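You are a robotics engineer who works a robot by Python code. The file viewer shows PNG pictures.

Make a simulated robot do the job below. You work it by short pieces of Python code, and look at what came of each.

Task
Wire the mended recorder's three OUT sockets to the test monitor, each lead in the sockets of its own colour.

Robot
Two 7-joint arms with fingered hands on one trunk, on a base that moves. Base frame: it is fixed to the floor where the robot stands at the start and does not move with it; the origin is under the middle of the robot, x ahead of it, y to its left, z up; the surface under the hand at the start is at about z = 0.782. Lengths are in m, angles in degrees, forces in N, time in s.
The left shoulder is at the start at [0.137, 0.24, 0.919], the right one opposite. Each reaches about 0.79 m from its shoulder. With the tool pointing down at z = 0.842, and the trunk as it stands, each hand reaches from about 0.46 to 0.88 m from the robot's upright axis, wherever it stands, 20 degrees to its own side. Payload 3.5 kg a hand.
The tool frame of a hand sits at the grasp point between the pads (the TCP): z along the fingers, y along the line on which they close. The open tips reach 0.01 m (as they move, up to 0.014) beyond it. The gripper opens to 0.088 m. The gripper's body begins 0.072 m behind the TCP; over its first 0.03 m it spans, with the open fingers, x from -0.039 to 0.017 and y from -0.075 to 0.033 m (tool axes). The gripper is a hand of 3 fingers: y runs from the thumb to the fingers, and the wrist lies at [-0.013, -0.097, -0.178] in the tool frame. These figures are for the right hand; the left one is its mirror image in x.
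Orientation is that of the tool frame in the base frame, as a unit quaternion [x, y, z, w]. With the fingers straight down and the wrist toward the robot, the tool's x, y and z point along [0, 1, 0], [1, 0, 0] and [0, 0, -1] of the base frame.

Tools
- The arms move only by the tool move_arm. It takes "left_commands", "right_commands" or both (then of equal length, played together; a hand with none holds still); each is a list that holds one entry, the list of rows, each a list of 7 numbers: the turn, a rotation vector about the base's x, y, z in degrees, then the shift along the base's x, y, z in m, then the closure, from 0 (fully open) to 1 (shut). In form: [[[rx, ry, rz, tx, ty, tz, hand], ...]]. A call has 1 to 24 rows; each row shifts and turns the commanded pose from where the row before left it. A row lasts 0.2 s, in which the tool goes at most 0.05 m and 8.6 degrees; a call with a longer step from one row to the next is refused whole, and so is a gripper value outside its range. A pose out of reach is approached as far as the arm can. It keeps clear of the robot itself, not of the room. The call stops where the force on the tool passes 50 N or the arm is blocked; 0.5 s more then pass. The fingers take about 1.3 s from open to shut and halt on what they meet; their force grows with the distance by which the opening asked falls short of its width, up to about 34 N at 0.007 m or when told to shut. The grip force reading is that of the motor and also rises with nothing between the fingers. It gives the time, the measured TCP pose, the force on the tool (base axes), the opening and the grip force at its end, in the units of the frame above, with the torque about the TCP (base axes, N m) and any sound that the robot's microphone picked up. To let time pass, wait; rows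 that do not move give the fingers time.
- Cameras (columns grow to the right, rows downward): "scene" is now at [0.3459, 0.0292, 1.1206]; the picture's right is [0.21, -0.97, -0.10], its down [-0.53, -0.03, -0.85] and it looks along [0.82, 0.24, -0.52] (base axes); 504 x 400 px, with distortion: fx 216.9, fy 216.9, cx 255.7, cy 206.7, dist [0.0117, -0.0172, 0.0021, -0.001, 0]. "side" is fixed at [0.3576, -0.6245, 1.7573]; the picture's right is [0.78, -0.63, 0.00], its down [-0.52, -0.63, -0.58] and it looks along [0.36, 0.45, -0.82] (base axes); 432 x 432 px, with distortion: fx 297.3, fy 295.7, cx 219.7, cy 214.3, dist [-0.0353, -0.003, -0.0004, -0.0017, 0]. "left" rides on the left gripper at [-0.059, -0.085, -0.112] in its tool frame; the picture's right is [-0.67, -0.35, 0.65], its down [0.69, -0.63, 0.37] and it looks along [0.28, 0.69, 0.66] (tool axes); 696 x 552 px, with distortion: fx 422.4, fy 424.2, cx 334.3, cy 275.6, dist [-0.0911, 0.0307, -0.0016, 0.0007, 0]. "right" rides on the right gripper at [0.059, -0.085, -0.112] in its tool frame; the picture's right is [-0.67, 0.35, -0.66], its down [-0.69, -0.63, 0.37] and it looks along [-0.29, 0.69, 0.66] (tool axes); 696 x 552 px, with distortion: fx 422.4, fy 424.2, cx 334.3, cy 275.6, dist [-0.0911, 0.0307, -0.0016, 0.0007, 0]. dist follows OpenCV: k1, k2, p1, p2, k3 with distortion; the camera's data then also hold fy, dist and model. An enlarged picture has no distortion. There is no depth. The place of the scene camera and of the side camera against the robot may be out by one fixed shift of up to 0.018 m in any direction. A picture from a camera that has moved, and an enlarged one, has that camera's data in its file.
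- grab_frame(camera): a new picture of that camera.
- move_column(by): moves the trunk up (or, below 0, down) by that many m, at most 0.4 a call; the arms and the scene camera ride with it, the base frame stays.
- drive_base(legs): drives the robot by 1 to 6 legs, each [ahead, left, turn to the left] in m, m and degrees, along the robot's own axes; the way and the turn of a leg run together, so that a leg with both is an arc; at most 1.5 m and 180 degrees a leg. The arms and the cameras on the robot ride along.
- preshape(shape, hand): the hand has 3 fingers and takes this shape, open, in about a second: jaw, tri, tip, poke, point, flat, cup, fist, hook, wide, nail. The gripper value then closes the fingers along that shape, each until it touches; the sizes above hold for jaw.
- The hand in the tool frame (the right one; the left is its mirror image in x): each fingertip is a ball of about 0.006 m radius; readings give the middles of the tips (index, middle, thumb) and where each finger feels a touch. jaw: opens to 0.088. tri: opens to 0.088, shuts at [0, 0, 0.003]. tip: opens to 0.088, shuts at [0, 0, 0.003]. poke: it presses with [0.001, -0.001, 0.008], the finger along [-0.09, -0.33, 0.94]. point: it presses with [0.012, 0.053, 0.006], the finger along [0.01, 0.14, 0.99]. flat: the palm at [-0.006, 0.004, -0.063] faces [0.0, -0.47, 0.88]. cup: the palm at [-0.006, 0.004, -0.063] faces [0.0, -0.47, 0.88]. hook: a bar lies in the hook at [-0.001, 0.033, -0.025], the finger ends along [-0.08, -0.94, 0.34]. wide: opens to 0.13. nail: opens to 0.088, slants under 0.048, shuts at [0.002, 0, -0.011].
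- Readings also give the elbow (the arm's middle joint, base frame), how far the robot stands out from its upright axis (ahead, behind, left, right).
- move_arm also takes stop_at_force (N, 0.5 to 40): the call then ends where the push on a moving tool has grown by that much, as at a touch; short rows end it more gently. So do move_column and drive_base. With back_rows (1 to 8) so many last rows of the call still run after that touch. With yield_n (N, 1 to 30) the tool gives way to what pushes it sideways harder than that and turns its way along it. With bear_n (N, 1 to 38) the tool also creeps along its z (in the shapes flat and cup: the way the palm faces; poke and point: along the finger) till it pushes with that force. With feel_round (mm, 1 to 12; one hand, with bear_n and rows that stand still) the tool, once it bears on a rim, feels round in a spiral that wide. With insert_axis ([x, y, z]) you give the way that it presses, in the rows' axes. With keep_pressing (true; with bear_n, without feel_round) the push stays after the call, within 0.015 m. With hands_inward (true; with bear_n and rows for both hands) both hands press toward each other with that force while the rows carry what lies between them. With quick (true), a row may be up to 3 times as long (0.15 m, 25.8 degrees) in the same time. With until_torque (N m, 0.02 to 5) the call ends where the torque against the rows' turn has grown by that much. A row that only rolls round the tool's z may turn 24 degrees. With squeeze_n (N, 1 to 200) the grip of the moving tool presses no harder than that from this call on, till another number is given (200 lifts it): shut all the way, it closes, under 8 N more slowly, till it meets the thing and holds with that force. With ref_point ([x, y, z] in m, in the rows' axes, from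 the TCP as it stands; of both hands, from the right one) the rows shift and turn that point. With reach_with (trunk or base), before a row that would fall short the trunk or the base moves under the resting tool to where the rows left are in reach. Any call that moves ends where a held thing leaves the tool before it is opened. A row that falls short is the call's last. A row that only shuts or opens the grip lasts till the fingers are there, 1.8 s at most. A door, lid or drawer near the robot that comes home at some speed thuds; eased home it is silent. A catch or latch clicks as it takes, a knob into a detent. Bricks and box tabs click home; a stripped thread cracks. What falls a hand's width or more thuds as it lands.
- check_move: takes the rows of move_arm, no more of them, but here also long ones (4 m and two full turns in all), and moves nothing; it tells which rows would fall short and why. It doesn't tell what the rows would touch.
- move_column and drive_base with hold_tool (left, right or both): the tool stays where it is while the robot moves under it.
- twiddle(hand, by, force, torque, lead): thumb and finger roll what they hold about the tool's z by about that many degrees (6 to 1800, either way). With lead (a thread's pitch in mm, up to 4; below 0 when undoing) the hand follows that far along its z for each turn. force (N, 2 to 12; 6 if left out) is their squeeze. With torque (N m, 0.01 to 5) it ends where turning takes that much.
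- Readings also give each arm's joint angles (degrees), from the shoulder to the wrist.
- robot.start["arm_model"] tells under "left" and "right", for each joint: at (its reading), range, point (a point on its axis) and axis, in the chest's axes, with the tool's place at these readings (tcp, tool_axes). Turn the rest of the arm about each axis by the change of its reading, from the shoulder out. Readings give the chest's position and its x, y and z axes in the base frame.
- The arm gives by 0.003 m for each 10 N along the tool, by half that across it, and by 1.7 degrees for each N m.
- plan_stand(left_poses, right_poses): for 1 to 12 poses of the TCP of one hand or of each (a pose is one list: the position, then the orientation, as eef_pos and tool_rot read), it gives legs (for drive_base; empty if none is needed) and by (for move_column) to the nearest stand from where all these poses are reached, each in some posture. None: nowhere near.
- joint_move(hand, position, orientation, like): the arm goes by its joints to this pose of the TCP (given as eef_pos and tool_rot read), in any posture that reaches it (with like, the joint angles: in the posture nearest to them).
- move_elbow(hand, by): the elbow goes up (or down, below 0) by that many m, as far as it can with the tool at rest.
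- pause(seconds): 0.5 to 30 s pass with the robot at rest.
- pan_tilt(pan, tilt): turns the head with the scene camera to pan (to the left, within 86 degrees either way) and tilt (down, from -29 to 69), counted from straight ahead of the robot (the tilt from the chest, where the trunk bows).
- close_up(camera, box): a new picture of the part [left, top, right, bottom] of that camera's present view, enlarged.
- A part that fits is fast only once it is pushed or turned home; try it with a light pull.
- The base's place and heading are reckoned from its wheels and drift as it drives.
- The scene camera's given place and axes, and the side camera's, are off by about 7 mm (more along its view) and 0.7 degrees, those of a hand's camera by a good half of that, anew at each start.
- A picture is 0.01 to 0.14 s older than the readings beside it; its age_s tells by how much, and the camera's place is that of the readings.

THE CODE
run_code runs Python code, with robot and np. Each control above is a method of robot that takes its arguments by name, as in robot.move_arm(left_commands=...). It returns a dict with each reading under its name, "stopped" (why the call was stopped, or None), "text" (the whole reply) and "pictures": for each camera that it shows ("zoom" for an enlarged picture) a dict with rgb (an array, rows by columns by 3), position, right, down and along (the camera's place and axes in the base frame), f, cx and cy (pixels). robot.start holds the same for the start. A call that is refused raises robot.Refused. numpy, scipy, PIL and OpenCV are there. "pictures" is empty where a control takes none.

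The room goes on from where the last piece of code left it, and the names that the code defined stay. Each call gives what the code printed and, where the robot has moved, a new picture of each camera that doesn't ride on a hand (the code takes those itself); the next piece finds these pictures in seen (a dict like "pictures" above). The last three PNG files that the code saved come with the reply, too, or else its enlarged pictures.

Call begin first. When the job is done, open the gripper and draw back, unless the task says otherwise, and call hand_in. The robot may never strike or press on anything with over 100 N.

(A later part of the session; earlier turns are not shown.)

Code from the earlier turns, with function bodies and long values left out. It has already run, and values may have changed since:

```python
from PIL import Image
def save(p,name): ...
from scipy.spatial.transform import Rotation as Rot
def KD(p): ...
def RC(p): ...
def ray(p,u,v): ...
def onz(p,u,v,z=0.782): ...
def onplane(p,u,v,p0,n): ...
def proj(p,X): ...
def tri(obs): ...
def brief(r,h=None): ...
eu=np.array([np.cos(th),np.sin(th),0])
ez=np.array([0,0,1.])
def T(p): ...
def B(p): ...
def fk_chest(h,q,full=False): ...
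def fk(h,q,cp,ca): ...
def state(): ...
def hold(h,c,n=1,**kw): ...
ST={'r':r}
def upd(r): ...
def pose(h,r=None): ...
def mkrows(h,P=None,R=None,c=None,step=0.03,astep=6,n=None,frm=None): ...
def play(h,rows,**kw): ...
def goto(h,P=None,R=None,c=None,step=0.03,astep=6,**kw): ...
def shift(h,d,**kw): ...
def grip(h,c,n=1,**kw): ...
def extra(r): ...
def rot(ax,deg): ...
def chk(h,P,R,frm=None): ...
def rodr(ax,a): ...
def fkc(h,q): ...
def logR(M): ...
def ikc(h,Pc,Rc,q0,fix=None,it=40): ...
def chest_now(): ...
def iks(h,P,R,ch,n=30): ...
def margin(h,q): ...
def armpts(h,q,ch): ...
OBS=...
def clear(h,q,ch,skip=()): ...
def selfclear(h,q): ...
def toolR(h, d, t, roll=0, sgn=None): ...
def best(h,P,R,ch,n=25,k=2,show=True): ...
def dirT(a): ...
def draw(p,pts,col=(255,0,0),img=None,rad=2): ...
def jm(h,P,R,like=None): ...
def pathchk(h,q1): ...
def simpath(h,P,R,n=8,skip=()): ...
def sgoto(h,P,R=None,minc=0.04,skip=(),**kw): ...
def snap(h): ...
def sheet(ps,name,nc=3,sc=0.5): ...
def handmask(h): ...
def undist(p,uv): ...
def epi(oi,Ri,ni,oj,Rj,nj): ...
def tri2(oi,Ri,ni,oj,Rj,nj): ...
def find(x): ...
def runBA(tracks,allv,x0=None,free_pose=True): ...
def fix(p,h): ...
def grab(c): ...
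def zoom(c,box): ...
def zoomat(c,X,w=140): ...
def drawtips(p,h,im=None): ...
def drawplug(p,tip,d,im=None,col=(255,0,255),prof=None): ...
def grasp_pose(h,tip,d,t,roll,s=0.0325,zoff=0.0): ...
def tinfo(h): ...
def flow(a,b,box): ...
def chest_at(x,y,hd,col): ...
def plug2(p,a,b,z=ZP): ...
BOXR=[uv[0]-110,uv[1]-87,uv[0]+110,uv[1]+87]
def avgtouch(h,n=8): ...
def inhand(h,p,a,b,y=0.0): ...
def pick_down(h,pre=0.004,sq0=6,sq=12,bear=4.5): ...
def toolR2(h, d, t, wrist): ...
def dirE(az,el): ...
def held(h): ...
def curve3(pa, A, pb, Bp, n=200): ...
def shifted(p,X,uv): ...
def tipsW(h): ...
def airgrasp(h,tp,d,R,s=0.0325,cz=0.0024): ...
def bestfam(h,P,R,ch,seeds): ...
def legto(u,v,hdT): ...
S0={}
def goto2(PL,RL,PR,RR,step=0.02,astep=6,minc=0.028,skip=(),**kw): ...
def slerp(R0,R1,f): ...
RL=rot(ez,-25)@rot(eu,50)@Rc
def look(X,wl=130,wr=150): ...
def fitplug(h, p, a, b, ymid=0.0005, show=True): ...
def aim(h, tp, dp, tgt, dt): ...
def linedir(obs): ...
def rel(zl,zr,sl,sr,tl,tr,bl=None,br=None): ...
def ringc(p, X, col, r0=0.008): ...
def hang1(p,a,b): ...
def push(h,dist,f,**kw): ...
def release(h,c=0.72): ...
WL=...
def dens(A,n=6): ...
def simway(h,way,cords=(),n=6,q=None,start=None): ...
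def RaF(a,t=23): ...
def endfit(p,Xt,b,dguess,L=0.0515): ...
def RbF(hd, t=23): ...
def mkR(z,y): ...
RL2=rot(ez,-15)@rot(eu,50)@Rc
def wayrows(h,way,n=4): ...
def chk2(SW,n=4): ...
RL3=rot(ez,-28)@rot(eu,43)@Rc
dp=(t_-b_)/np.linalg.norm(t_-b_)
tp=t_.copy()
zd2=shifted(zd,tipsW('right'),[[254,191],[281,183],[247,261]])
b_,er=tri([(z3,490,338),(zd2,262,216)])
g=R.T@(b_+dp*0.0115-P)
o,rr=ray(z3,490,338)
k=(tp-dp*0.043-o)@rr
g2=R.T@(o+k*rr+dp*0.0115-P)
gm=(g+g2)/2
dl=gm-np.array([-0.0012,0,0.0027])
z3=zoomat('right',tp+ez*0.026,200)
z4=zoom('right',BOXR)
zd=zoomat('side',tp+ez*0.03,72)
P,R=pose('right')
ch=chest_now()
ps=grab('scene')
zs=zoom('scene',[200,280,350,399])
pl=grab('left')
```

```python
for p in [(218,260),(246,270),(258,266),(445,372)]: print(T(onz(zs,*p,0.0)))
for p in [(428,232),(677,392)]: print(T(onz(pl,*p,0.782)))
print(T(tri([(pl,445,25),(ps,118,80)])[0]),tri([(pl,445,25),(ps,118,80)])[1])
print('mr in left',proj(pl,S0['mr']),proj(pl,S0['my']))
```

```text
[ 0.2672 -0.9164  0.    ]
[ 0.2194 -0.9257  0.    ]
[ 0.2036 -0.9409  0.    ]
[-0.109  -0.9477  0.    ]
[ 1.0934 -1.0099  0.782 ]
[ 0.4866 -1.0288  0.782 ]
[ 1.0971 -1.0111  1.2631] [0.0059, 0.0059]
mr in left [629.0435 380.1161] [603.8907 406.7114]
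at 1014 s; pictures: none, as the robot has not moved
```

```python
OBS['door']=([-0.75,-2,0],[0.27,-0.918,3]); OBS['wall']=([-2,-2,0],[2,-1.035,3])
upd(robot.pan_tilt(pan=-15,tilt=28))
Rs=toolR('right',eu,45,-10); Rn_=pose('right')[1]; Ra=RaF(20)
tp=B([0.567,-0.40,1.037]); Pa=airgrasp('right',tp,-ez,Ra,s=0.033,cz=0.0025)
way=[(B([0.51,-0.64,1.06]),slerp(Rn_,Rs,0.5)),(B([0.47,-0.62,1.10]),Rs),(Pa-Ra[:,2]*0.10,Ra)]
simway('right',way); print(robot.check_move(right_commands=[wayrows('right',way,6)])['text'].split('\n')[0][:300])
```

```text
[ 0.51 -0.64  1.06] (np.float64(0.137), 'door', 4) margin 11 [  37.   37.   -7.  127.   68. -104.  -20.] cords []
   [ 0.47 -0.62  1.1 ] (np.float64(0.087), 'door', 4) margin 17 [  43.   51.    0.  117.  121. -108.  -43.] cords []
   [ 0.535 -0.488  1.111] (np.float64(0.089), 'door', 4) margin 24 [ 41.  41. -14. 120.  78. -67.  98.] cords []
every row is in reach
at 1015 s; pictures: scene, side
```

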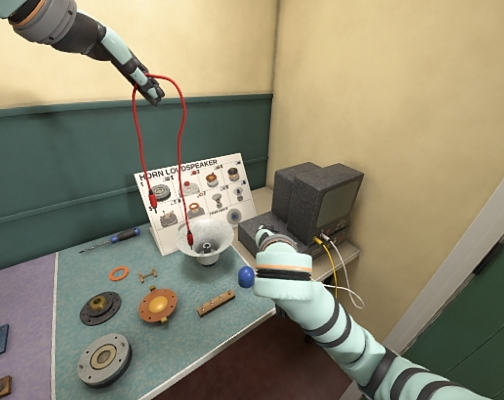

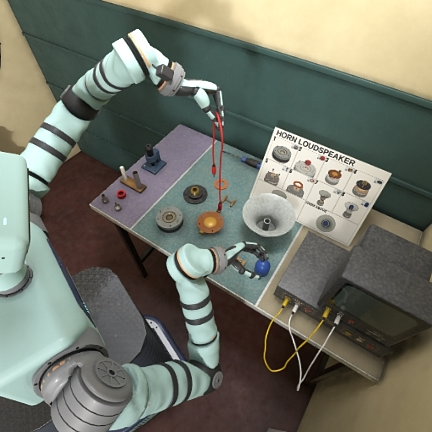

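```python
for P,R in way:
    r=sgoto('right',P,R,step=0.02,astep=6)
    if r is None: break
brief(ST['r'],'right')
legs=legto(0.15,-0.272,-17); print(legs)
r=upd(robot.drive_base(legs=legs,stop_at_force=10)); brief(r); print(r['stands out'], extra(r))
print(T(pose('left')[0]),T(pose('right')[0]),T([*r['robot x, y, heading'][:2],0]))
upd(robot.pause(seconds=4))
X=pose('left')[0]+B([-0.018,0,-0.272])
z1=zoomat('right',X,240); save(z1,'a.png'); zs=zoomat('scene',X,100); Image.fromarray(drawtips(zs,'right')).save('b.png'); print(proj(zs,tipsW('right')))
zd=zoomat('side',X,72); Image.fromarray(drawtips(zd,'right')).save('c.png'); print(proj(zd,tipsW('right')))
```

```text
t=1025.2 stopped=None base=[0.1591, -0.2269, -0.5] chest=[0.1652, -0.2267, 1.1739] travel=[-0.25, 0.205]
 right: pos=[0.6583, -0.3015, 1.113] q=[0.602, 0.576, 0.4, -0.381] F=[0.9, -0.1, -0.4] w=0.0376 g=0.1 j=[39.3, 37.5, -11.4, 121.5, 77.5, -71.3, 98.1] elb=[0.3916, -0.6185, 0.9886]
[[0.06674577680532902, 0.014358107021982038, 0.0], [0.0, 0.0, 1.3000000000000007]]
t=1027.6 stopped=None base=[0.2214, -0.2118, 0.9] chest=[0.2334, -0.2129, 1.1748] travel=[-0.25, 0.204]
 left: pos=[0.7461, -0.1784, 1.3352] q=[0.639, 0.689, -0.232, 0.251] F=[0.1, 0.2, -1.1] w=0.0 g=19.9 j=[104.6, 51.6, -42.4, 91.6, 111.2, -96.7, 113.3] elb=[0.5452, 0.146, 1.2946]
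 right: pos=[0.727, -0.2759, 1.1114] q=[0.595, 0.583, 0.396, -0.386] F=[-0.3, -0.7, -0.4] w=0.0376 g=0.1 j=[39.3, 37.5, -11.4, 121.5, 77.5, -71.3, 98.1] elb=[0.4709, -0.6016, 0.9867]
[0.555, 0.253, 0.43, 0.466] 
[ 0.6558 -0.3979  1.3352] [ 0.6079 -0.4849  1.1114] [ 0.1461 -0.2693  0.    ]
[[456.0768  37.8635]
 [473.0151  65.3381]
 [476.9288 131.1284]]
[[377.9489 237.6615]
 [382.669  266.6507]
 [291.5523 303.6457]]
at 1032 s; pictures: scene, side, a.png, b.png, c.png
```

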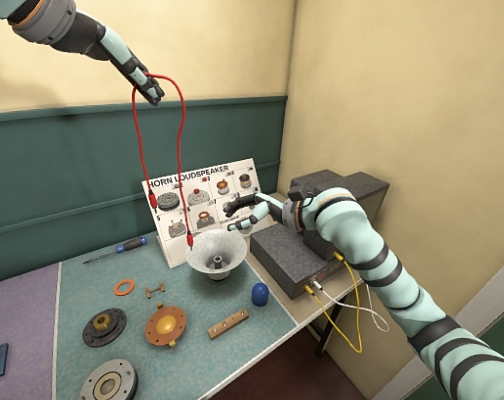

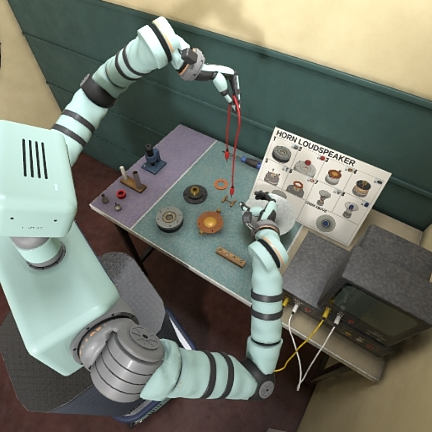

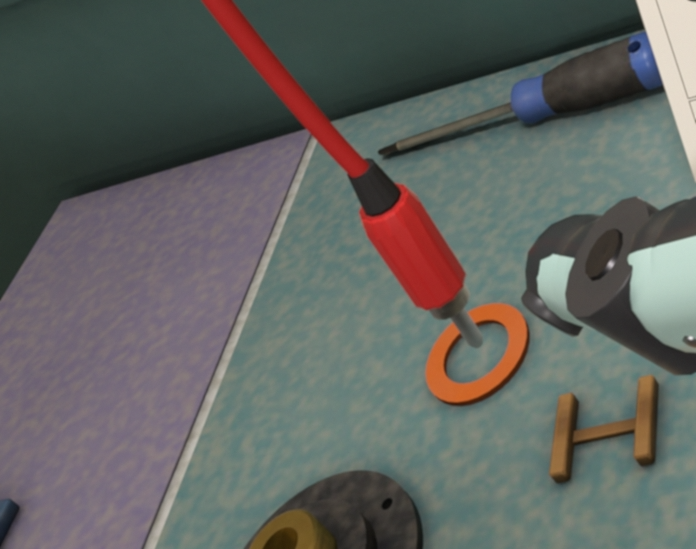

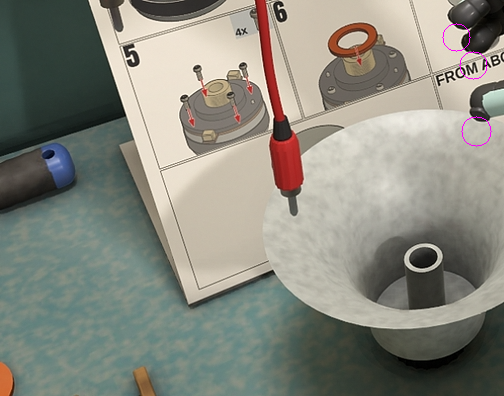

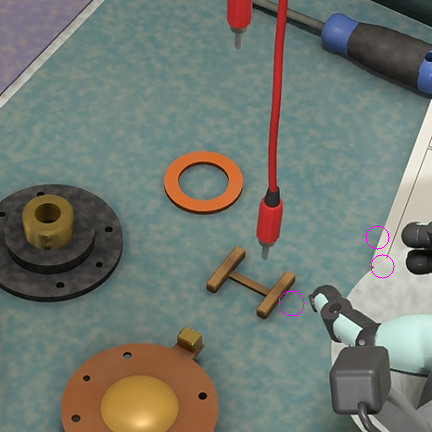

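```python
zs2=shifted(zs,tipsW('right'),[[462,14],[477,40],[485,103]])
zd2=shifted(zd,tipsW('right'),[[414,235],[418,261],[325,298]])
t_,er=tri([(z1,477,342),(zs2,294,212),(zd2,265,259)]); print(T(t_),er)
e,er=tri([(z1,361,171),(zs2,280,120),(zd2,273,190)]); print(T(e),er,np.linalg.norm(t_-e))
dp=linedir([(z1,(477,342),(361,171)),(zs2,(294,212),(280,120))]); dp*=-np.sign(dp[2]); print(T(dp))
tp=(t_+e)/2+dp*0.026
ax=np.cross(-ez,dp); Ra2=Rot.from_rotvec(ax).as_matrix()@RaF(20,23)
Pa=airgrasp('right',tp,dp,Ra2,s=0.034,cz=0.0025)
r=sgoto('right',Pa-Ra2[:,2]*0.045,Ra2,step=0.012); upd(robot.pause(seconds=1))
z2=zoomat('right',tp+ez*0.026,220); Image.fromarray(drawplug(z2,tp,dp)).save('a.png'); save(z2,'b.png')
zs=zoomat('scene',tp+ez*0.026,84); Image.fromarray(drawtips(zs,'right')).save('c.png'); print(proj(zs,tipsW('right')))
```

```text
shift [  5.9931 -25.7767]
shift [34.9433 -4.6526]
[ 0.6373 -0.4082  1.0358] [0.0012, 0.0009, 0.0012]
[ 0.6402 -0.4096  1.0866] [0.0013, 0.0009, 0.0018] 0.05080783837411304
[-0.0262  0.0384 -0.9989]
[[356.2171  71.4718]
 [377.3422 104.5477]
 [365.9876 183.5847]]
at 1034 s; pictures: scene, side, a.png, b.png, c.png
```

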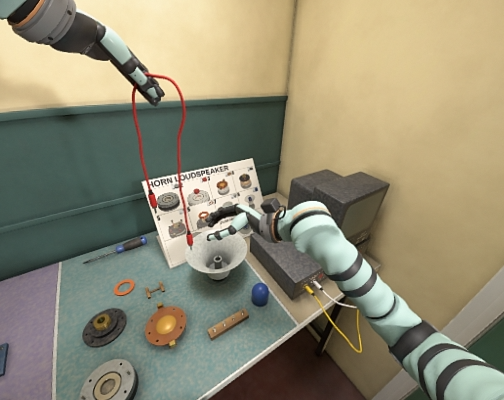

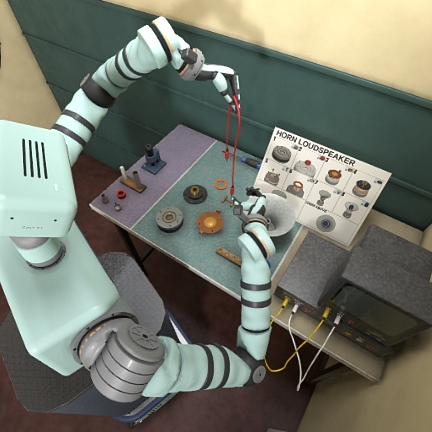

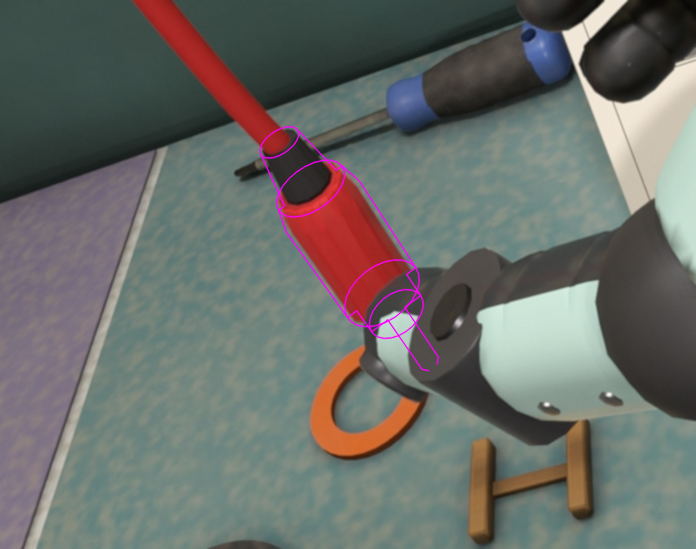

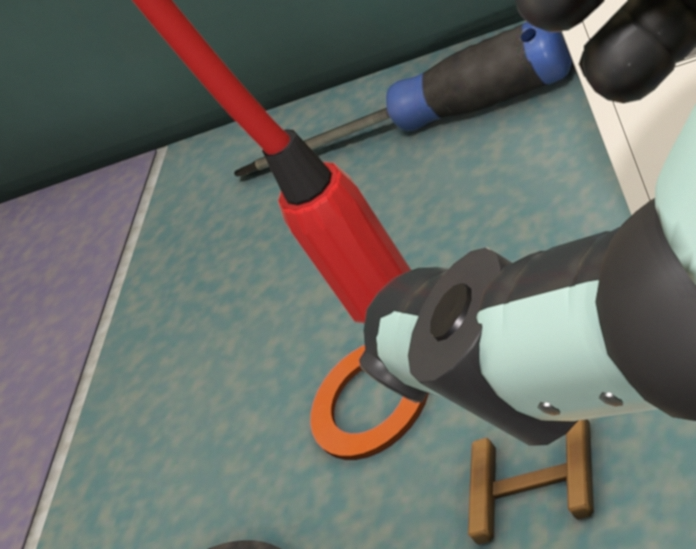

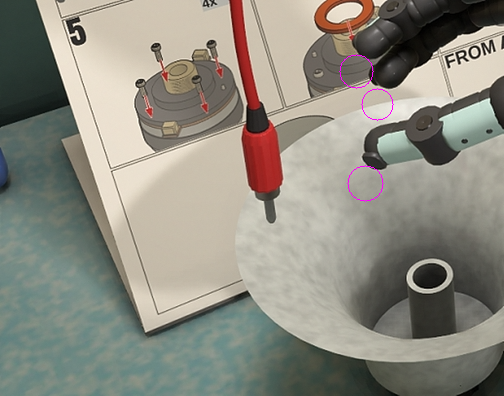

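```python
zs2=shifted(zs,tipsW('right'),[[369,41],[388,72],[378,149]])
e,er=tri([(z2,278,144),(z2,278,144),(zs2,256,111)]); print(T(e),er,T(tp-dp*0.052))
tp=e+dp*0.052
Pa=airgrasp('right',tp,dp,pose('right')[1],s=0.034,cz=0.002)
r=shift('right',Pa-pose('right')[0],step=0.008); upd(robot.pause(seconds=0.5))
r=grip('right',0.72,n=2); upd(robot.pause(seconds=0.5))
z3=zoomat('right',tp+ez*0.026,200); zs=zoomat('scene',tp+ez*0.026,84); zd=zoomat('side',tp+ez*0.026,72)
sheet([drawplug(z3,tp,dp),drawtips(zs,'right'),z3,drawtips(zd,'right')],'a.png',2,1.0); print(T(pose('right')[0]-Pa)); print(proj(zs,tipsW('right')),proj(zd,tipsW('right')))
```

```text
shift [ 11.8177 -32.5347]
[ 0.6405 -0.4088  1.0863] [0.0002, 0.0002, 0.0004] [ 0.6394 -0.4099  1.0872]
[ 0.0012 -0.0015  0.0007]
[[251.8563 129.8128]
 [272.1171 155.9252]
 [254.011  210.4971]] [[253.107  180.7949]
 [259.9994 204.1367]
 [197.866  221.6928]]
at 1038 s; pictures: scene, side, a.png
```

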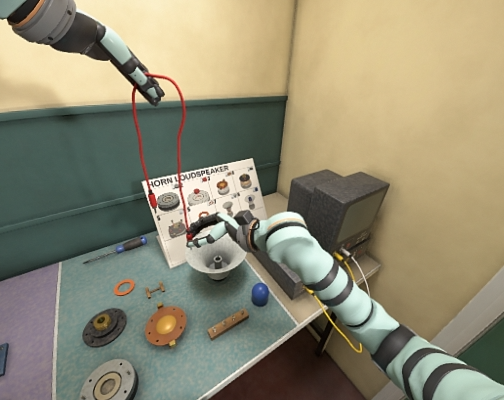

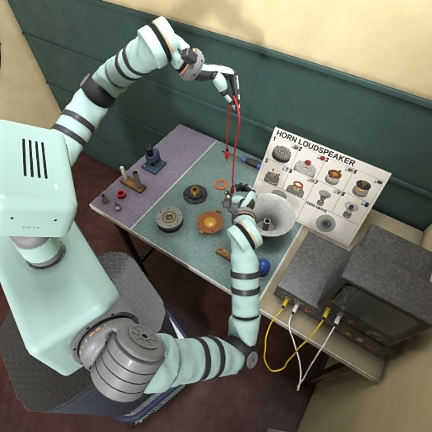

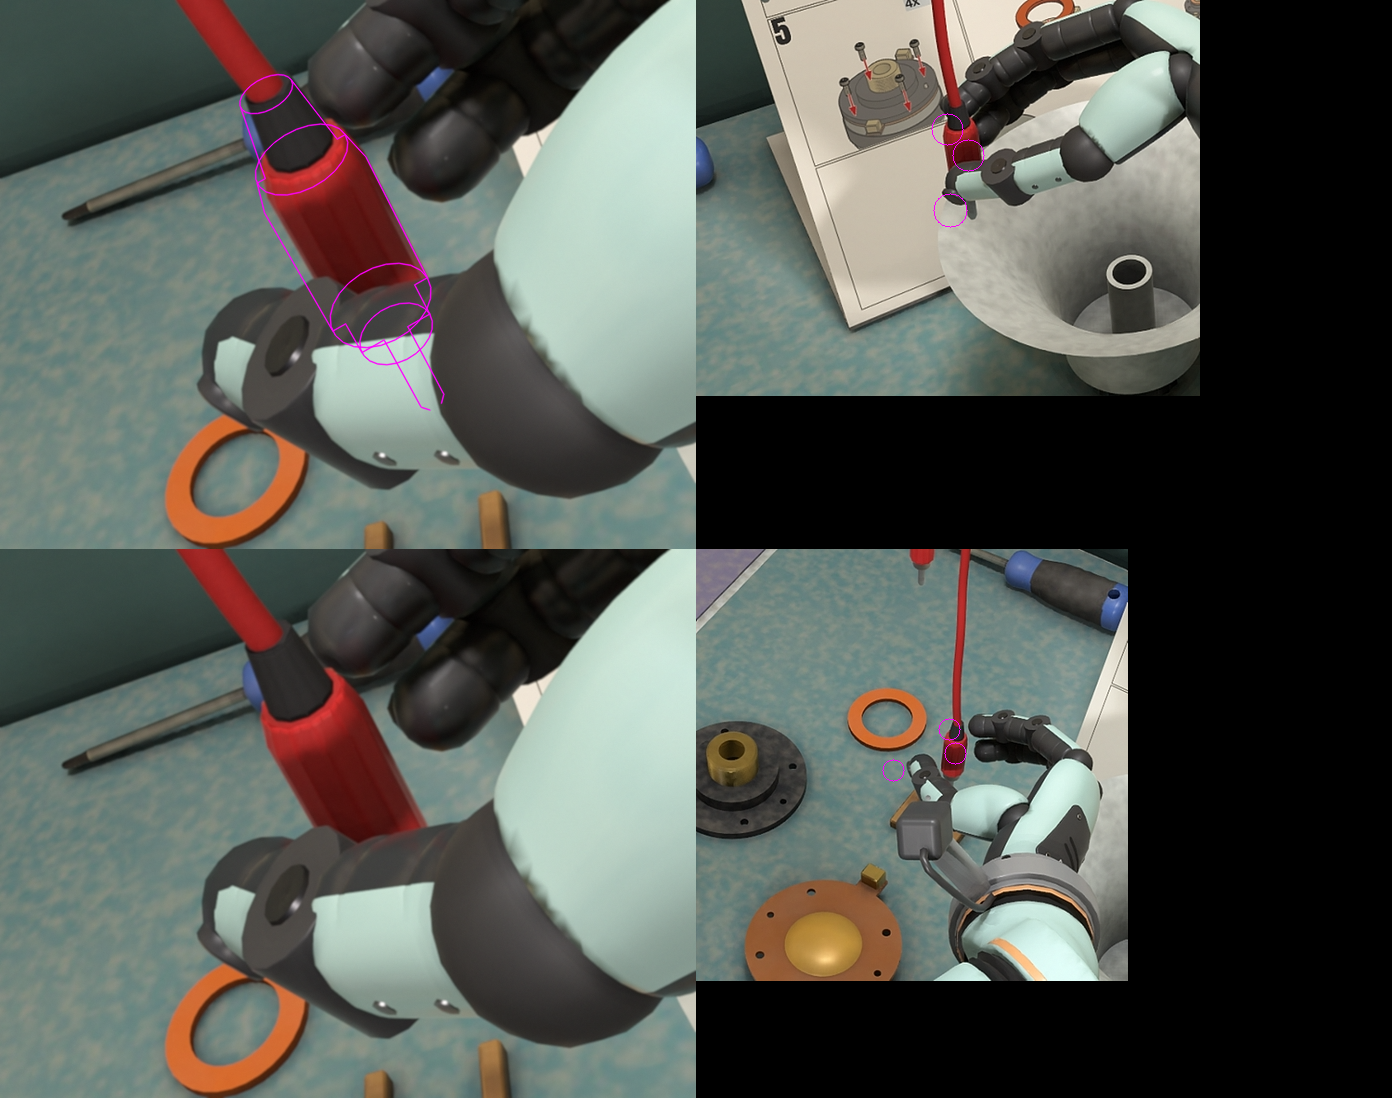

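```python
zd2=shifted(zd,tipsW('right'),[[286,177],[290,201],[226,218]])
zs2=shifted(zs,tipsW('right')[[1,2]],[[284,128],[263,181]])
P,R=pose('right'); G=[]
for o in ([(z3,267,90),(zd2,261,175)],[(z3,267,90),(zs2,261,108)]):
    e,er=tri(o); G.append(R.T@(e+dp*0.018-P)); print(T(e),er,'grip pt in tool',G[-1])
gm=np.mean(G,0); dl=gm-np.array([-0.0012,0,0.0025]); print('shift',dl)
if np.linalg.norm(dl)<0.004:
    r=shift('right',R@dl,step=0.002)
    r=grip('right',0.78,n=2); r=grip('right',1.0,n=4,squeeze_n=5); tinfo('right')
    r=grip('right',1.0,n=4,squeeze_n=10); tinfo('right'); avgtouch('right',4)
z4=zoom('right',BOXR); zs=zoomat('scene',tp+ez*0.026,84)
sheet([z4,zs],'a.png',2,1.0)
```

```text
shift [30.3425 -3.5414]
shift [ 10.436  -28.7112]
[ 0.6495 -0.4055  1.0806] [0.0002, 0.0002] grip pt in tool [-0.0043  0.006   0.0109]
[ 0.6407 -0.4091  1.0872] [0.0002, 0.0002] grip pt in tool [-0.0007 -0.0013  0.0027]
shift [-0.0013  0.0023  0.0043]
at 1038 s; pictures: a.png
```

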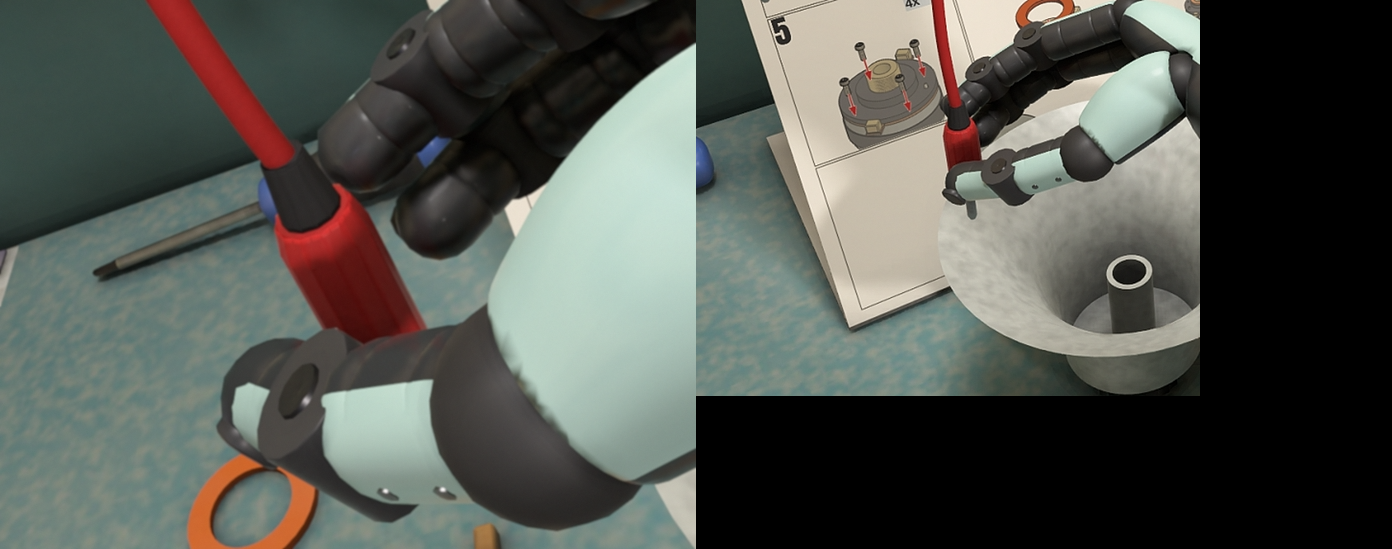

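```python
r=shift('right',R@np.array([0,-0.0005,0.0008]),step=0.002)
r=grip('right',0.78,n=2); r=grip('right',1.0,n=4,squeeze_n=5); tinfo('right')
r=grip('right',1.0,n=4,squeeze_n=10); tinfo('right'); avgtouch('right',4)
z4=zoom('right',BOXR); zs=zoomat('scene',tp+ez*0.026,84)
sheet([z4,zs],'a.png',2,1.0)
R0=pose('right')[1]; RM=toolR('right',eu,38,-10)
way=[(B([0.52,-0.56,1.06]),slerp(R0,RM,0.45)),(B([0.46,-0.72,1.02]),slerp(R0,RM,0.85)),(B([0.45,-0.85,0.96]),RM),(B([0.475,-0.878,0.91]),RM),(B([0.528,-0.878,0.903]),RM)]
YM=np.array([[0.504,-0.809,0.902],[0.473,-0.804,0.887],[0.446,-0.799,0.861],[0.422,-0.792,0.827],[0.401,-0.786,0.776],[0.377,-0.786,0.716],[0.357,-0.771,0.708],[0.35,-0.727,0.755],[0.37,-0.71,0.783],[0.402,-0.694,0.81],[0.432,-0.687,0.824],[0.463,-0.688,0.83],[0.499,-0.699,0.827]])
simway('right',way,[dens(WL),dens(YM)]); print(robot.check_move(right_commands=[wayrows('right',way,4)])['text'].split('\n')[0][:300])
```

```text
w 0.0062 g 4.9 tips [[0.0051, 0.0093, 0.0039], [-0.0109, 0.0091, 0.0029], [0.0006, -0.011, 0.0025]] touch [[0.0032, 0.0053, 0.0035], [-0.0098, 0.0051, 0.0061], [0.0018, -0.0059, 0.0038]] F [-0.2, 0.26, -0.17] | right joints allow a turn about the tool's z of: [60.0, -40.0]
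  w 0.0038 g 10.2 tips [[0.0047, 0.0078, 0.004], [-0.0085, 0.0075, 0.0033], [0.0006, -0.0095, 0.0032]] touch [[0.0039, 0.0056, 0.0029], [-0.008, 0.0048, 0.0051], [0.0013, -0.0066, 0.0038]] F [0.09, 0.21, 0.03] | right joints allow a turn about the tool's z of: [60.0, -40.0]
  touch [[0.004, 0.0048, 0.0031], [-0.008, 0.0047, 0.005], [0.001, -0.0063, 0.0037]] tips [[0.0047, 0.0078, 0.004], [-0.0088, 0.0077, 0.0033], [0.0003, -0.0096, 0.003]] F [ 0.2  -0.04  0.09] g 9.5
   [ 0.52 -0.56  1.06] (np.float64(0.064), 'door', 4) margin 24 [ 30.  59.  -7. 120. 116. -69.  16.] cords [0.144 0.137]
   [ 0.46 -0.72  1.02] (np.float64(0.055), 'door', 7) margin 26 [  16.   63.   14.  110.  135. -101.  -46.] cords [0.159 0.138]
   [ 0.45 -0.85  0.96] (np.float64(-0.015), 'door', 8) margin 28 [  16.   58.   20.   88.  133. -117.  -82.] cords [0.07  0.065]
   [ 0.475 -0.878  0.91 ] (np.float64(-0.013), 'door', 8) margin 32 [  23.   52.   18.   73.  125. -118.  -93.] cords [0.011 0.035]
   [ 0.528 -0.878  0.903] (np.float64(-0.008), 'door', 7) margin 40 [  34.   49.   13.   62.  118. -116.  -96.] cords [-0.007  0.027]
every row is in reach
at 1044 s; pictures: scene, side, a.png
```

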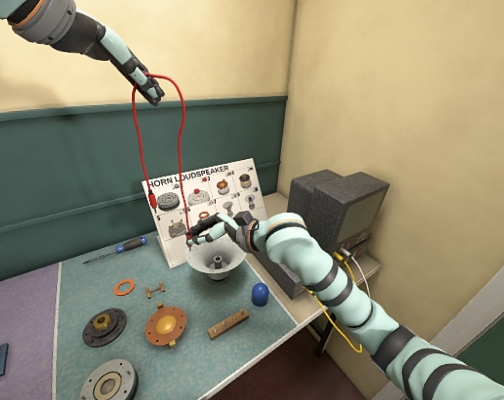

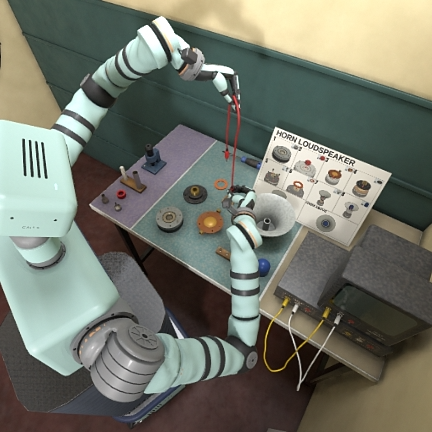

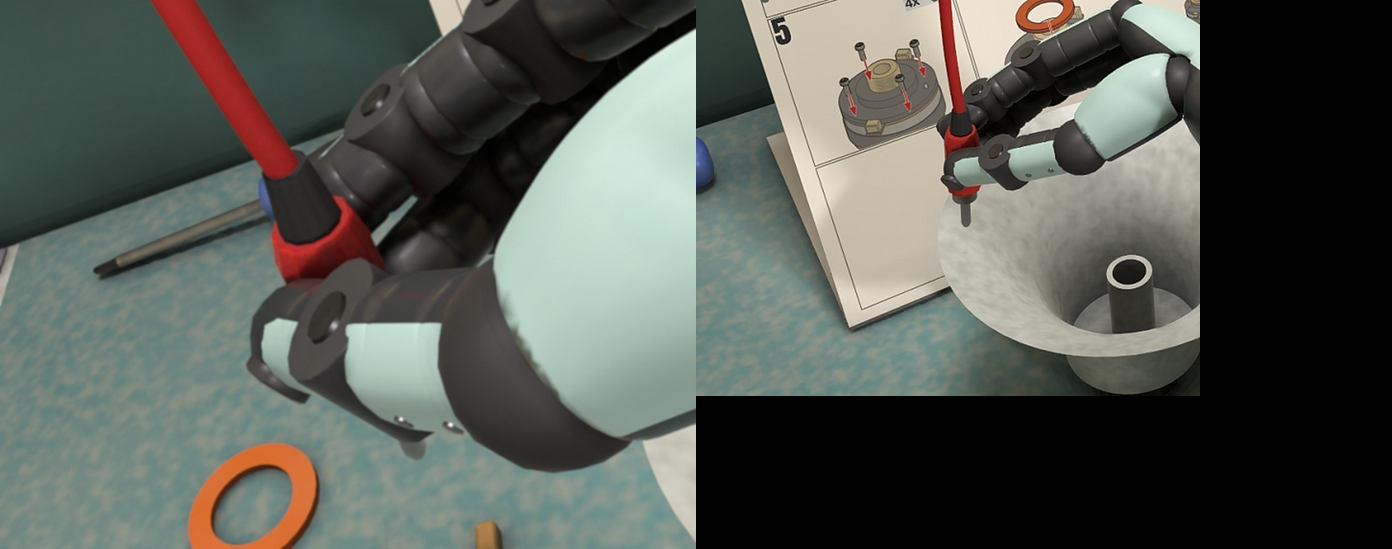

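```python
r=goto2(B([0.53,-0.47,1.25]),RL2,B([0.53,-0.56,1.06]),slerp(R0,RM,0.45),step=0.01,astep=4); tinfo('right')
if r and held('right'):
    r=goto2(B([0.42,-0.56,1.13]),RL,B([0.475,-0.73,1.01]),RM,step=0.01,astep=4); tinfo('right')
brief(ST['r']); print(T(ST['r']['right_elbow']))
upd(robot.pan_tilt(pan=-42,tilt=38))
ch=chest_now()
for P in ([0.485,-0.878,0.95],[0.485,-0.878,0.905],[0.528,-0.878,0.903]):
    print(P); best('right',B(P),RM,ch,n=40,k=3)
```

```text
w 0.0044 g 10.2 tips [[0.0047, 0.0078, 0.004], [-0.0101, 0.0079, 0.0028], [0.0005, -0.0105, 0.0026]] touch [[0.0042, 0.0053, 0.0028], [-0.007, 0.0042, 0.0056], [0.0011, -0.0056, 0.003]] F [-0.2, -0.1, -0.3] | left joints allow a turn about the tool's z of: [160.0, -70.0] | right joints allow a turn about the tool's z of: [110.0, -70.0]
  w 0.0047 g 10.3 tips [[0.0067, 0.0073, 0.004], [-0.0101, 0.0079, 0.0028], [-0.0005, -0.0098, 0.0023]] touch [[0.0053, 0.0052, 0.0027], [-0.0078, 0.005, 0.007], [0.001, -0.0063, 0.0034]] F [-0.7, 0.7, -0.1] | left joints allow a turn about the tool's z of: [210.0, -20.0] | right joints allow a turn about the tool's z of: [150.0, -150.0]
t=1054.3 stopped=None base=[0.2214, -0.2118, 0.9] chest=[0.2322, -0.2155, 1.1743] travel=[-0.25, 0.204]
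 left: pos=[0.574, -0.4071, 1.1305] q=[0.705, 0.621, -0.258, 0.225] F=[-0.5, 0.1, -0.5] w=0.0 g=20.4 j=[101.8, 21.5, -64.0, 116.0, 77.5, -90.7, 152.8] elb=[0.5869, 0.0002, 1.2265]
 right: pos=[0.6767, -0.548, 1.0095] q=[-0.173, 0.927, -0.032, 0.332] F=[-0.7, 0.7, -0.1] w=0.0047 g=10.3 j=[18.6, 57.5, 14.3, 112.3, 128.1, -108.4, -60.3] elb=[0.3627, -0.7038, 1.0249]
[ 0.1302 -0.781   1.0249]
[0.485, -0.878, 0.95]
    right [ 88.  23. 114.  76.  49. 162. -93.] m 2 (np.float64(0.029), 'wall', 9) self 0.196 elb [ 0.4  -0.66  1.15]
    right [ 88.  23. 113.  76.  48. 164. -94.] m 0 (np.float64(0.029), 'wall', 9) self 0.196 elb [ 0.4  -0.66  1.15]
    right [  37.   37.   40.   75.  132. -164.  -60.] m 0 (np.float64(0.021), 'door', 7) self 0.205 elb [ 0.24 -0.73  0.99]
[0.485, -0.878, 0.905]
    right [  33.   36.   37.   72.  118. -145.  -80.] m 19 (np.float64(0.018), 'door', 7) self 0.201 elb [ 0.22 -0.73  0.98]
    right [  35.   34.   41.   72.  118. -153.  -76.] m 11 (np.float64(0.024), 'door', 7) self 0.193 elb [ 0.23 -0.72  0.97]
    right [  30.   41.   30.   72.  119. -134.  -85.] m 30 (np.float64(0.008), 'door', 7) self 0.215 elb [ 0.2  -0.74  0.98]
[0.528, -0.878, 0.903]
    right [  34.   50.   10.   62. -135.  113.    8.] m 29 (np.float64(0.023), 'door', 6) self 0.238 elb [ 0.21 -0.77  1.02]
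    right [  34.   48.   14.   62. -141.  117.    6.] m 23 (np.float64(0.023), 'mon', 13) self 0.233 elb [ 0.21 -0.76  1.01]
    right [  37.   42.   24.   62.  112. -127.  -92.] m 37 (np.float64(0.023), 'mon', 13) self 0.218 elb [ 0.23 -0.75  1.  ]
at 1056 s; pictures: scene, side
```

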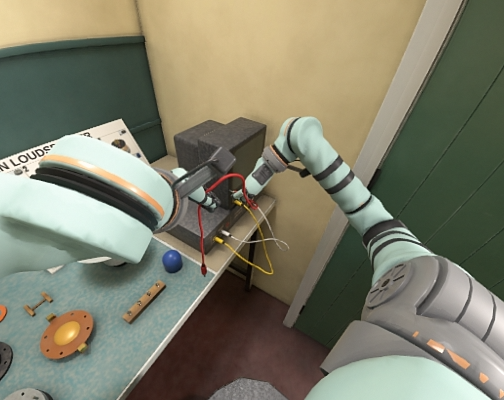

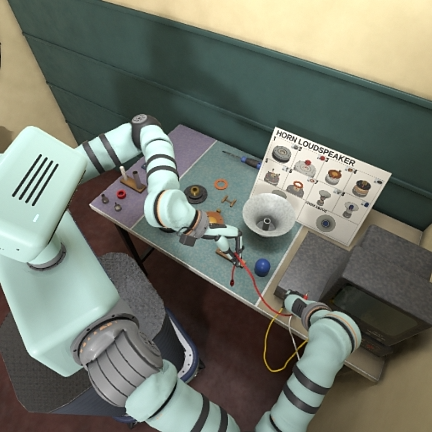

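```python
def natq(h,P,R,c,q0):
    cp,C=c; return ikc(h,C.T@(P-cp),C.T@R,q0,it=80)
def cl_only(h,q,c,keys):
    return clear(h,q,c,skip=[k for k in OBS if k not in keys])
res=[]
for u in (0.18,0.22):
  for v in (-0.22,-0.26):
    for hd in (-25,-15,-5):
      for col in (0.25,0.32):
        b=B([u,v,0]); c=chest_at(b[0],b[1],hd+17.8,col); row=[]
        for P in ([0.48,-0.878,0.95],[0.528,-0.878,0.903]):
            q=natq('right',B(P),RM,c,[30,52,10,70,120,-115,-90])
            row.append(None if q is None else (float(cl_only('right',q,c,['door'])[0]),round(margin('right',q).min()),np.round(q[[2,3,5]]).tolist()))
        print(u,v,hd,col,row)
```

```text
0.18 -0.22 -25 0.25 [(0.008, 35, [6.0, 54.0, -125.0]), (0.05, 32, [5.0, 34.0, -118.0])]
0.18 -0.22 -25 0.32 [(0.02, 36, [7.0, 38.0, -119.0]), None]
0.18 -0.22 -15 0.25 [(0.003, 28, [19.0, 63.0, -123.0]), (0.044, 41, [16.0, 50.0, -120.0])]
0.18 -0.22 -15 0.32 [(0.013, 40, [18.0, 53.0, -119.0]), (0.058, 26, [16.0, 28.0, -112.0])]
0.18 -0.22 -5 0.25 [(0.003, 23, [37.0, 68.0, -121.0]), (0.04, 33, [28.0, 58.0, -117.0])]
0.18 -0.22 -5 0.32 [(0.011, 34, [31.0, 60.0, -117.0]), (0.051, 41, [26.0, 43.0, -113.0])]
0.18 -0.26 -25 0.25 [(-0.008, 34, [7.0, 69.0, -121.0]), (0.032, 46, [5.0, 56.0, -117.0])]
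0.18 -0.26 -25 0.32 [(0.002, 46, [8.0, 58.0, -117.0]), (0.045, 32, [7.0, 34.0, -109.0])]
0.18 -0.26 -15 0.25 [(-0.012, 29, [22.0, 77.0, -119.0]), (0.027, 40, [16.0, 66.0, -116.0])]
0.18 -0.26 -15 0.32 [(-0.003, 40, [19.0, 68.0, -115.0]), (0.038, 50, [16.0, 52.0, -111.0])]
0.18 -0.26 -5 0.25 [(-0.012, 25, [39.0, 82.0, -117.0]), (0.024, 34, [30.0, 73.0, -112.0])]
0.18 -0.26 -5 0.32 [(-0.005, 35, [33.0, 74.0, -113.0]), (0.033, 44, [26.0, 61.0, -109.0])]
0.22 -0.22 -25 0.25 [(0.007, 29, [10.0, 62.0, -126.0]), (0.047, 42, [8.0, 48.0, -121.0])]
0.22 -0.22 -25 0.32 [(0.018, 42, [10.0, 49.0, -122.0]), (0.066, 13, [8.0, 15.0, -110.0])]
0.22 -0.22 -15 0.25 [(0.004, 24, [25.0, 69.0, -123.0]), (0.042, 35, [19.0, 59.0, -120.0])]
0.22 -0.22 -15 0.32 [(0.013, 35, [21.0, 60.0, -120.0]), (0.054, 41, [19.0, 43.0, -115.0])]
0.22 -0.22 -5 0.25 [(0.006, 20, [43.0, 73.0, -122.0]), (0.041, 30, [34.0, 64.0, -118.0])]
0.22 -0.22 -5 0.32 [(0.013, 31, [36.0, 65.0, -119.0]), (0.051, 41, [30.0, 52.0, -114.0])]
0.22 -0.26 -25 0.25 [(-0.008, 30, [11.0, 76.0, -122.0]), (0.031, 41, [8.0, 65.0, -118.0])]
0.22 -0.26 -25 0.32 [(0.002, 41, [10.0, 66.0, -119.0]), (0.042, 47, [9.0, 49.0, -113.0])]
0.22 -0.26 -15 0.25 [(-0.011, 26, [28.0, 82.0, -119.0]), (0.027, 36, [20.0, 73.0, -116.0])]
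0.22 -0.26 -15 0.32 [(-0.002, 36, [23.0, 74.0, -116.0]), (0.037, 47, [19.0, 61.0, -112.0])]
0.22 -0.26 -5 0.25 [(-0.009, 22, [45.0, 86.0, -117.0]), (0.026, 32, [36.0, 78.0, -114.0])]
0.22 -0.26 -5 0.32 [(-0.002, 32, [38.0, 79.0, -114.0]), (0.035, 41, [31.0, 68.0, -111.0])]
at 1056 s; pictures: none, as the robot has not moved
```

```python
legs=legto(0.18,-0.232,-13); print(legs)
r=upd(robot.drive_base(legs=legs,hold_tool='both')); print(r['stopped'],extra(r)); tinfo('right')
r=upd(robot.move_column(by=0.045,hold_tool='both')); brief(r); tinfo('right')
print(T(pose('left')[0]),T(pose('right')[0]),T([*r['robot x, y, heading'][:2],0]),T(r['right_elbow']))
upd(robot.pan_tilt(pan=-48,tilt=44))
zr=zoom('right',BOXR); pr=grab('right'); zl=zoomat('left',S0['mw'],200)
Image.fromarray(np.ascontiguousarray(pr['rgb'])).save('a.png'); save(zr,'b.png'); save(zl,'c.png')
print(proj(pr,[S0['or'],S0['mr']]),proj(zl,[S0['or'],S0['mr']]))
```

```text
[[0.021623477420367836, 0.04559711415877332, 0.0], [0.0, 0.0, 3.900000000000001]]
None 
  w 0.0018 g 9.9 tips [[0.0057, 0.0075, 0.0035], [-0.0101, 0.0078, 0.0041], [0.0011, -0.0096, 0.0033]] touch [[0.004, 0.0047, 0.0026], [-0.0077, 0.0038, 0.007], [0.0012, -0.0066, 0.0039]] F [-0.1, 0.4, 0.2] | 
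t=1060.9 stopped=None base=[0.2489, -0.1683, 4.8] chest=[0.2413, -0.1704, 1.2175] travel=[-0.294, 0.161]
 left: pos=[0.5745, -0.4044, 1.1284] q=[0.708, 0.619, -0.258, 0.222] F=[0.0, 0.7, 0.3] w=0.0 g=20.0 j=[99.0, 8.3, -69.6, 106.0, 68.3, -84.6, 150.7] elb=[0.5774, 0.0077, 1.2471]
 right: pos=[0.6785, -0.5475, 1.0095] q=[-0.175, 0.926, -0.03, 0.333] F=[0.0, 0.2, -0.2] w=0.0018 g=10.1 j=[3.5, 52.5, 25.7, 109.1, 128.9, -112.8, -70.0] elb=[0.3457, -0.6452, 1.0378]
  w 0.0018 g 10.1 tips [[0.0057, 0.0075, 0.0035], [-0.0101, 0.0078, 0.0041], [0.0011, -0.0092, 0.0024]] touch [[0.0049, 0.0053, 0.0021], [-0.0075, 0.0038, 0.0068], [0.001, -0.0064, 0.0041]] F [0.0, 0.2, -0.2] | 
[ 0.4234 -0.5607  1.1284] [ 0.4787 -0.7287  1.0095] [ 0.1855 -0.2363  0.    ] [ 0.1319 -0.72    1.0378]
[[ 64.4627 347.2627]
 [-66.1682 611.774 ]] [[219.8067 546.0826]
 [396.175  226.7309]]
at 1062 s; pictures: scene, side, a.png, b.png, c.png
```

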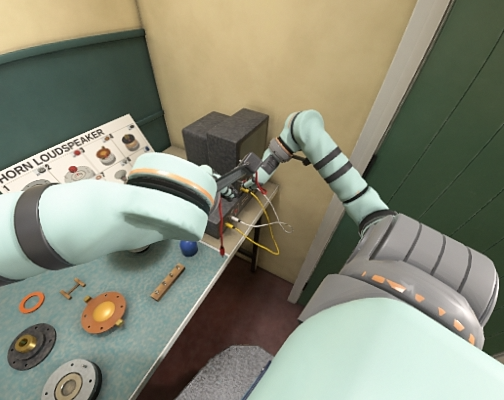

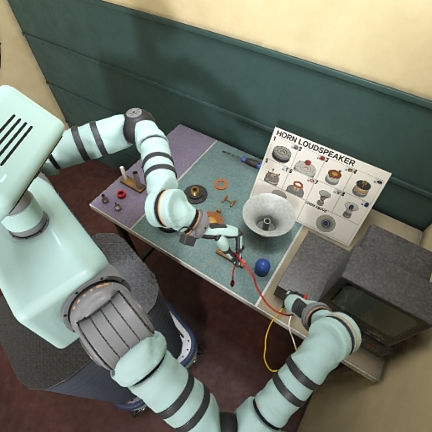

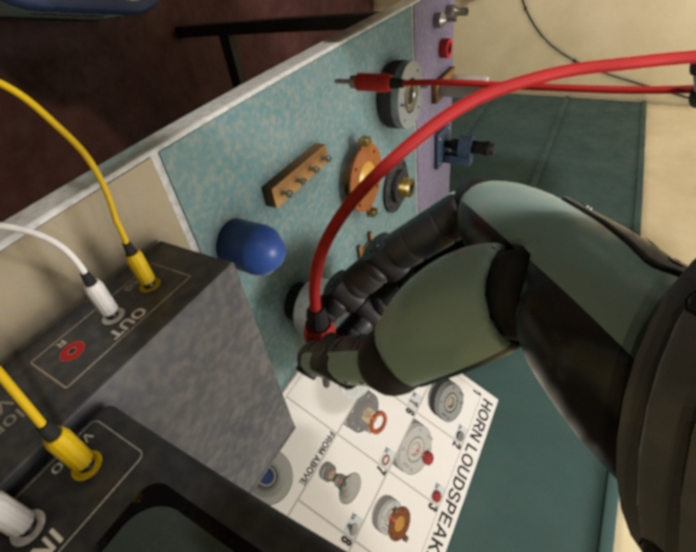

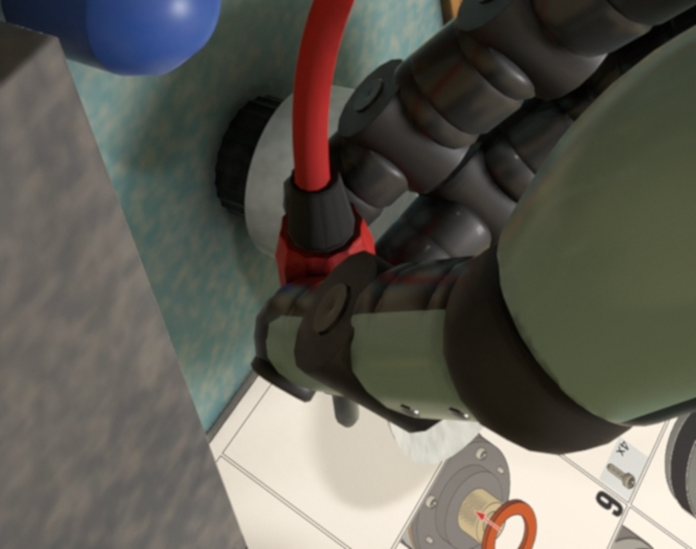

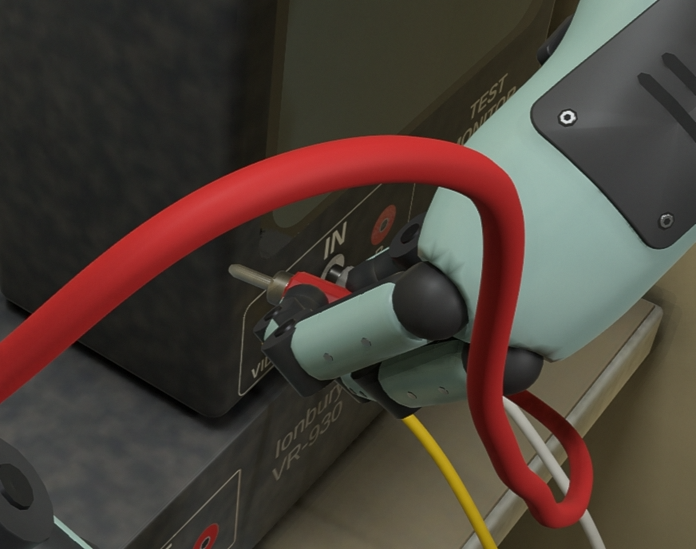

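```python
Xo,er=tri([(pr,72,351),(zl,207,543)]); dS=Xo-S0['or']; print(T(Xo),er,'shift',T(dS))
for k in S0: S0[k]=S0[k]+dS
Xt,er=tri([(zr,346,420),(zl,231,270)]); P,R=pose('right'); print('tip tool',R.T@(Xt-P),er)
tp,dp=fitplug('right',zr,(346,420),(313,183),ymid=-0.0005)
d=endfit(zr,Xt,(313,183),eu); print(T(d),R.T@d)
dm=(d+dp)/np.linalg.norm(d+dp); tt=R.T@((Xt+tp)/2-P); dt_=R.T@dm
def plugpose(tip,roll,tt,dt_,sgn=-1):
    t=np.degrees(np.arctan2(dt_[2],abs(dt_[0]))); R=toolR('right',eu,t,roll,sgn=sgn); d=R@dt_; ax=np.cross(d,eu); R=Rot.from_rotvec(ax).as_matrix()@R
    return tip-R@tt,R
M=S0['mr']; print(T(M))
way=[plugpose(M+B([-0.025,0.06,0.075]),-25,tt,dt_),plugpose(M+B([-0.022,0.0,0.05]),-25,tt,dt_),plugpose(M+B([-0.018,-0.002,0.005]),-16,tt,dt_),plugpose(M+B([-0.004,0,0]),-10,tt,dt_),plugpose(M+B([0.014,0,0]),-10,tt,dt_)]
simway('right',way,[dens(WL)+T(dS),dens(YM)+T(dS)]); print(robot.check_move(right_commands=[wayrows('right',way,4)])['text'].split('\n')[0][:300])
```

```text
[ 0.5424 -0.7648  0.8277] [0.0006, 0.0006] shift [0.0046 0.002  0.0008]
tip tool [-0.0236 -0.0017  0.029 ] [0.0002, 0.0002]
  tool: tip [-0.0264  0.0011  0.0333] grip pt [-0.0023 -0.0005  0.0107] t 43.2 yaw 2.7 | table: tip [ 0.5198 -0.7279  1.0012] dir [ 0.995   0.0327 -0.0949]
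[ 0.9926  0.0501 -0.1103] [-0.7192  0.0673  0.6915]
[ 0.5503 -0.876   0.9009]
   [ 0.486 -0.811  0.98 ] (np.float64(0.062), 'door', 15) margin 36 [   7.   45.   31.  101.  111. -115.  -90.] cords [0.083 0.064]
   [ 0.489 -0.871  0.955] (np.float64(0.028), 'door', 8) margin 46 [  12.   45.   34.   84.  109. -116. -102.] cords [0.038 0.045]
   [ 0.493 -0.874  0.91 ] (np.float64(0.02), 'door', 8) margin 47 [  16.   43.   34.   71.  111. -117. -108.] cords [0.001 0.028]
   [ 0.507 -0.872  0.906] (np.float64(0.021), 'door', 8) margin 46 [  20.   44.   32.   62.  115. -118. -107.] cords [-0.006  0.023]
   [ 0.525 -0.872  0.906] (np.float64(0.029), 'mon', 13) margin 46 [  24.   44.   31.   59.  112. -117. -109.] cords [-0.008  0.023]
every row is in reach
at 1062 s; pictures: scene, side
```

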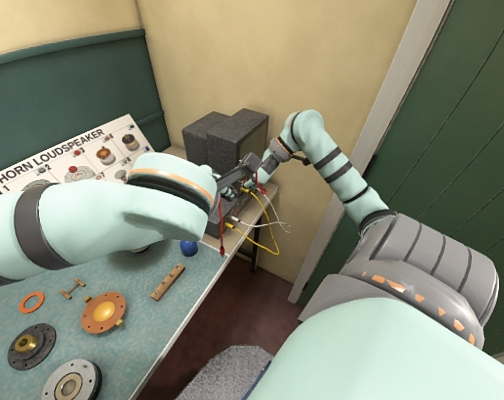

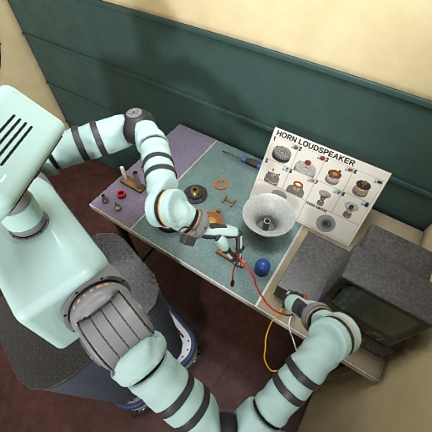

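```python
OBS['mon']=([0.548,-1.03,0.87],[0.82,-0.788,1.1]); OBS['rec']=([0.542,-1.02,0.782],[0.8,-0.66,0.873])
tt=R.T@(Xt-P)*0.7+R.T@(tp-P)*0.3
r=goto2(B([0.415,-0.61,1.06]),RL,*plugpose(M+B([-0.025,0.06,0.075]),-25,tt,dt_),step=0.01,astep=4,minc=0.02); tinfo('right')
if r and held('right'):
    r=goto2(B([0.415,-0.645,0.99]),RL,*plugpose(M+B([-0.02,0.0,0.045]),-25,tt,dt_),step=0.008,astep=3,minc=0.015); tinfo('right')
brief(ST['r']); print(cl_only('right',np.array(ST['r']['right_joint angles']),chest_now(),['door','wall']))
zl,zr=look(M+B([-0.03,0,0.02]),150,240); save(zoomat('scene',B([0.35,-0.9,1.03]),170),'c.png')
```

```text
w 0.0025 g 9.5 tips [[0.0057, 0.0075, 0.0035], [-0.0086, 0.0073, 0.0029], [-0.0001, -0.0095, 0.003]] touch [[0.0041, 0.0056, 0.003], [-0.0056, 0.0046, 0.008], [0.001, -0.0062, 0.0034]] F [-0.7, -0.6, 0.7] | left joints allow a turn about the tool's z of: [150.0, -30.0] | right joints allow a turn about the tool's z of: [130.0, -130.0]
  w 0.0024 g 9.6 tips [[0.0055, 0.0087, 0.0046], [-0.0097, 0.0079, 0.0027], [0.0007, -0.0094, 0.0034]] touch [[0.0049, 0.0054, 0.0041], [-0.0056, 0.0049, 0.0085], [0.0014, -0.0051, 0.0034]] F [-0.1, -1.0, -1.5] | left joints allow a turn about the tool's z of: [110.0, -10.0] | right joints allow a turn about the tool's z of: [160.0, -260.0]
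t=1067.0 stopped=None base=[0.2489, -0.1683, 4.8] chest=[0.241, -0.1701, 1.2185] travel=[-0.294, 0.161]
 left: pos=[0.5922, -0.4878, 0.9904] q=[0.705, 0.622, -0.256, 0.225] F=[-0.6, 0.5, -0.5] w=0.0 g=19.9 j=[95.4, -10.7, -87.5, 77.8, 49.3, -63.2, 151.5] elb=[0.5428, -0.0756, 1.191]
 right: pos=[0.7342, -0.6792, 0.9494] q=[-0.192, 0.885, -0.15, 0.396] F=[-0.1, -1.0, -1.5] w=0.0024 g=9.6 j=[11.5, 45.2, 33.0, 84.0, 108.6, -114.5, -103.5] elb=[0.3808, -0.6193, 1.0221]
(np.float64(0.027), 'door', 8)
at 1068 s; pictures: scene, side, a.png, b.png, c.png
```

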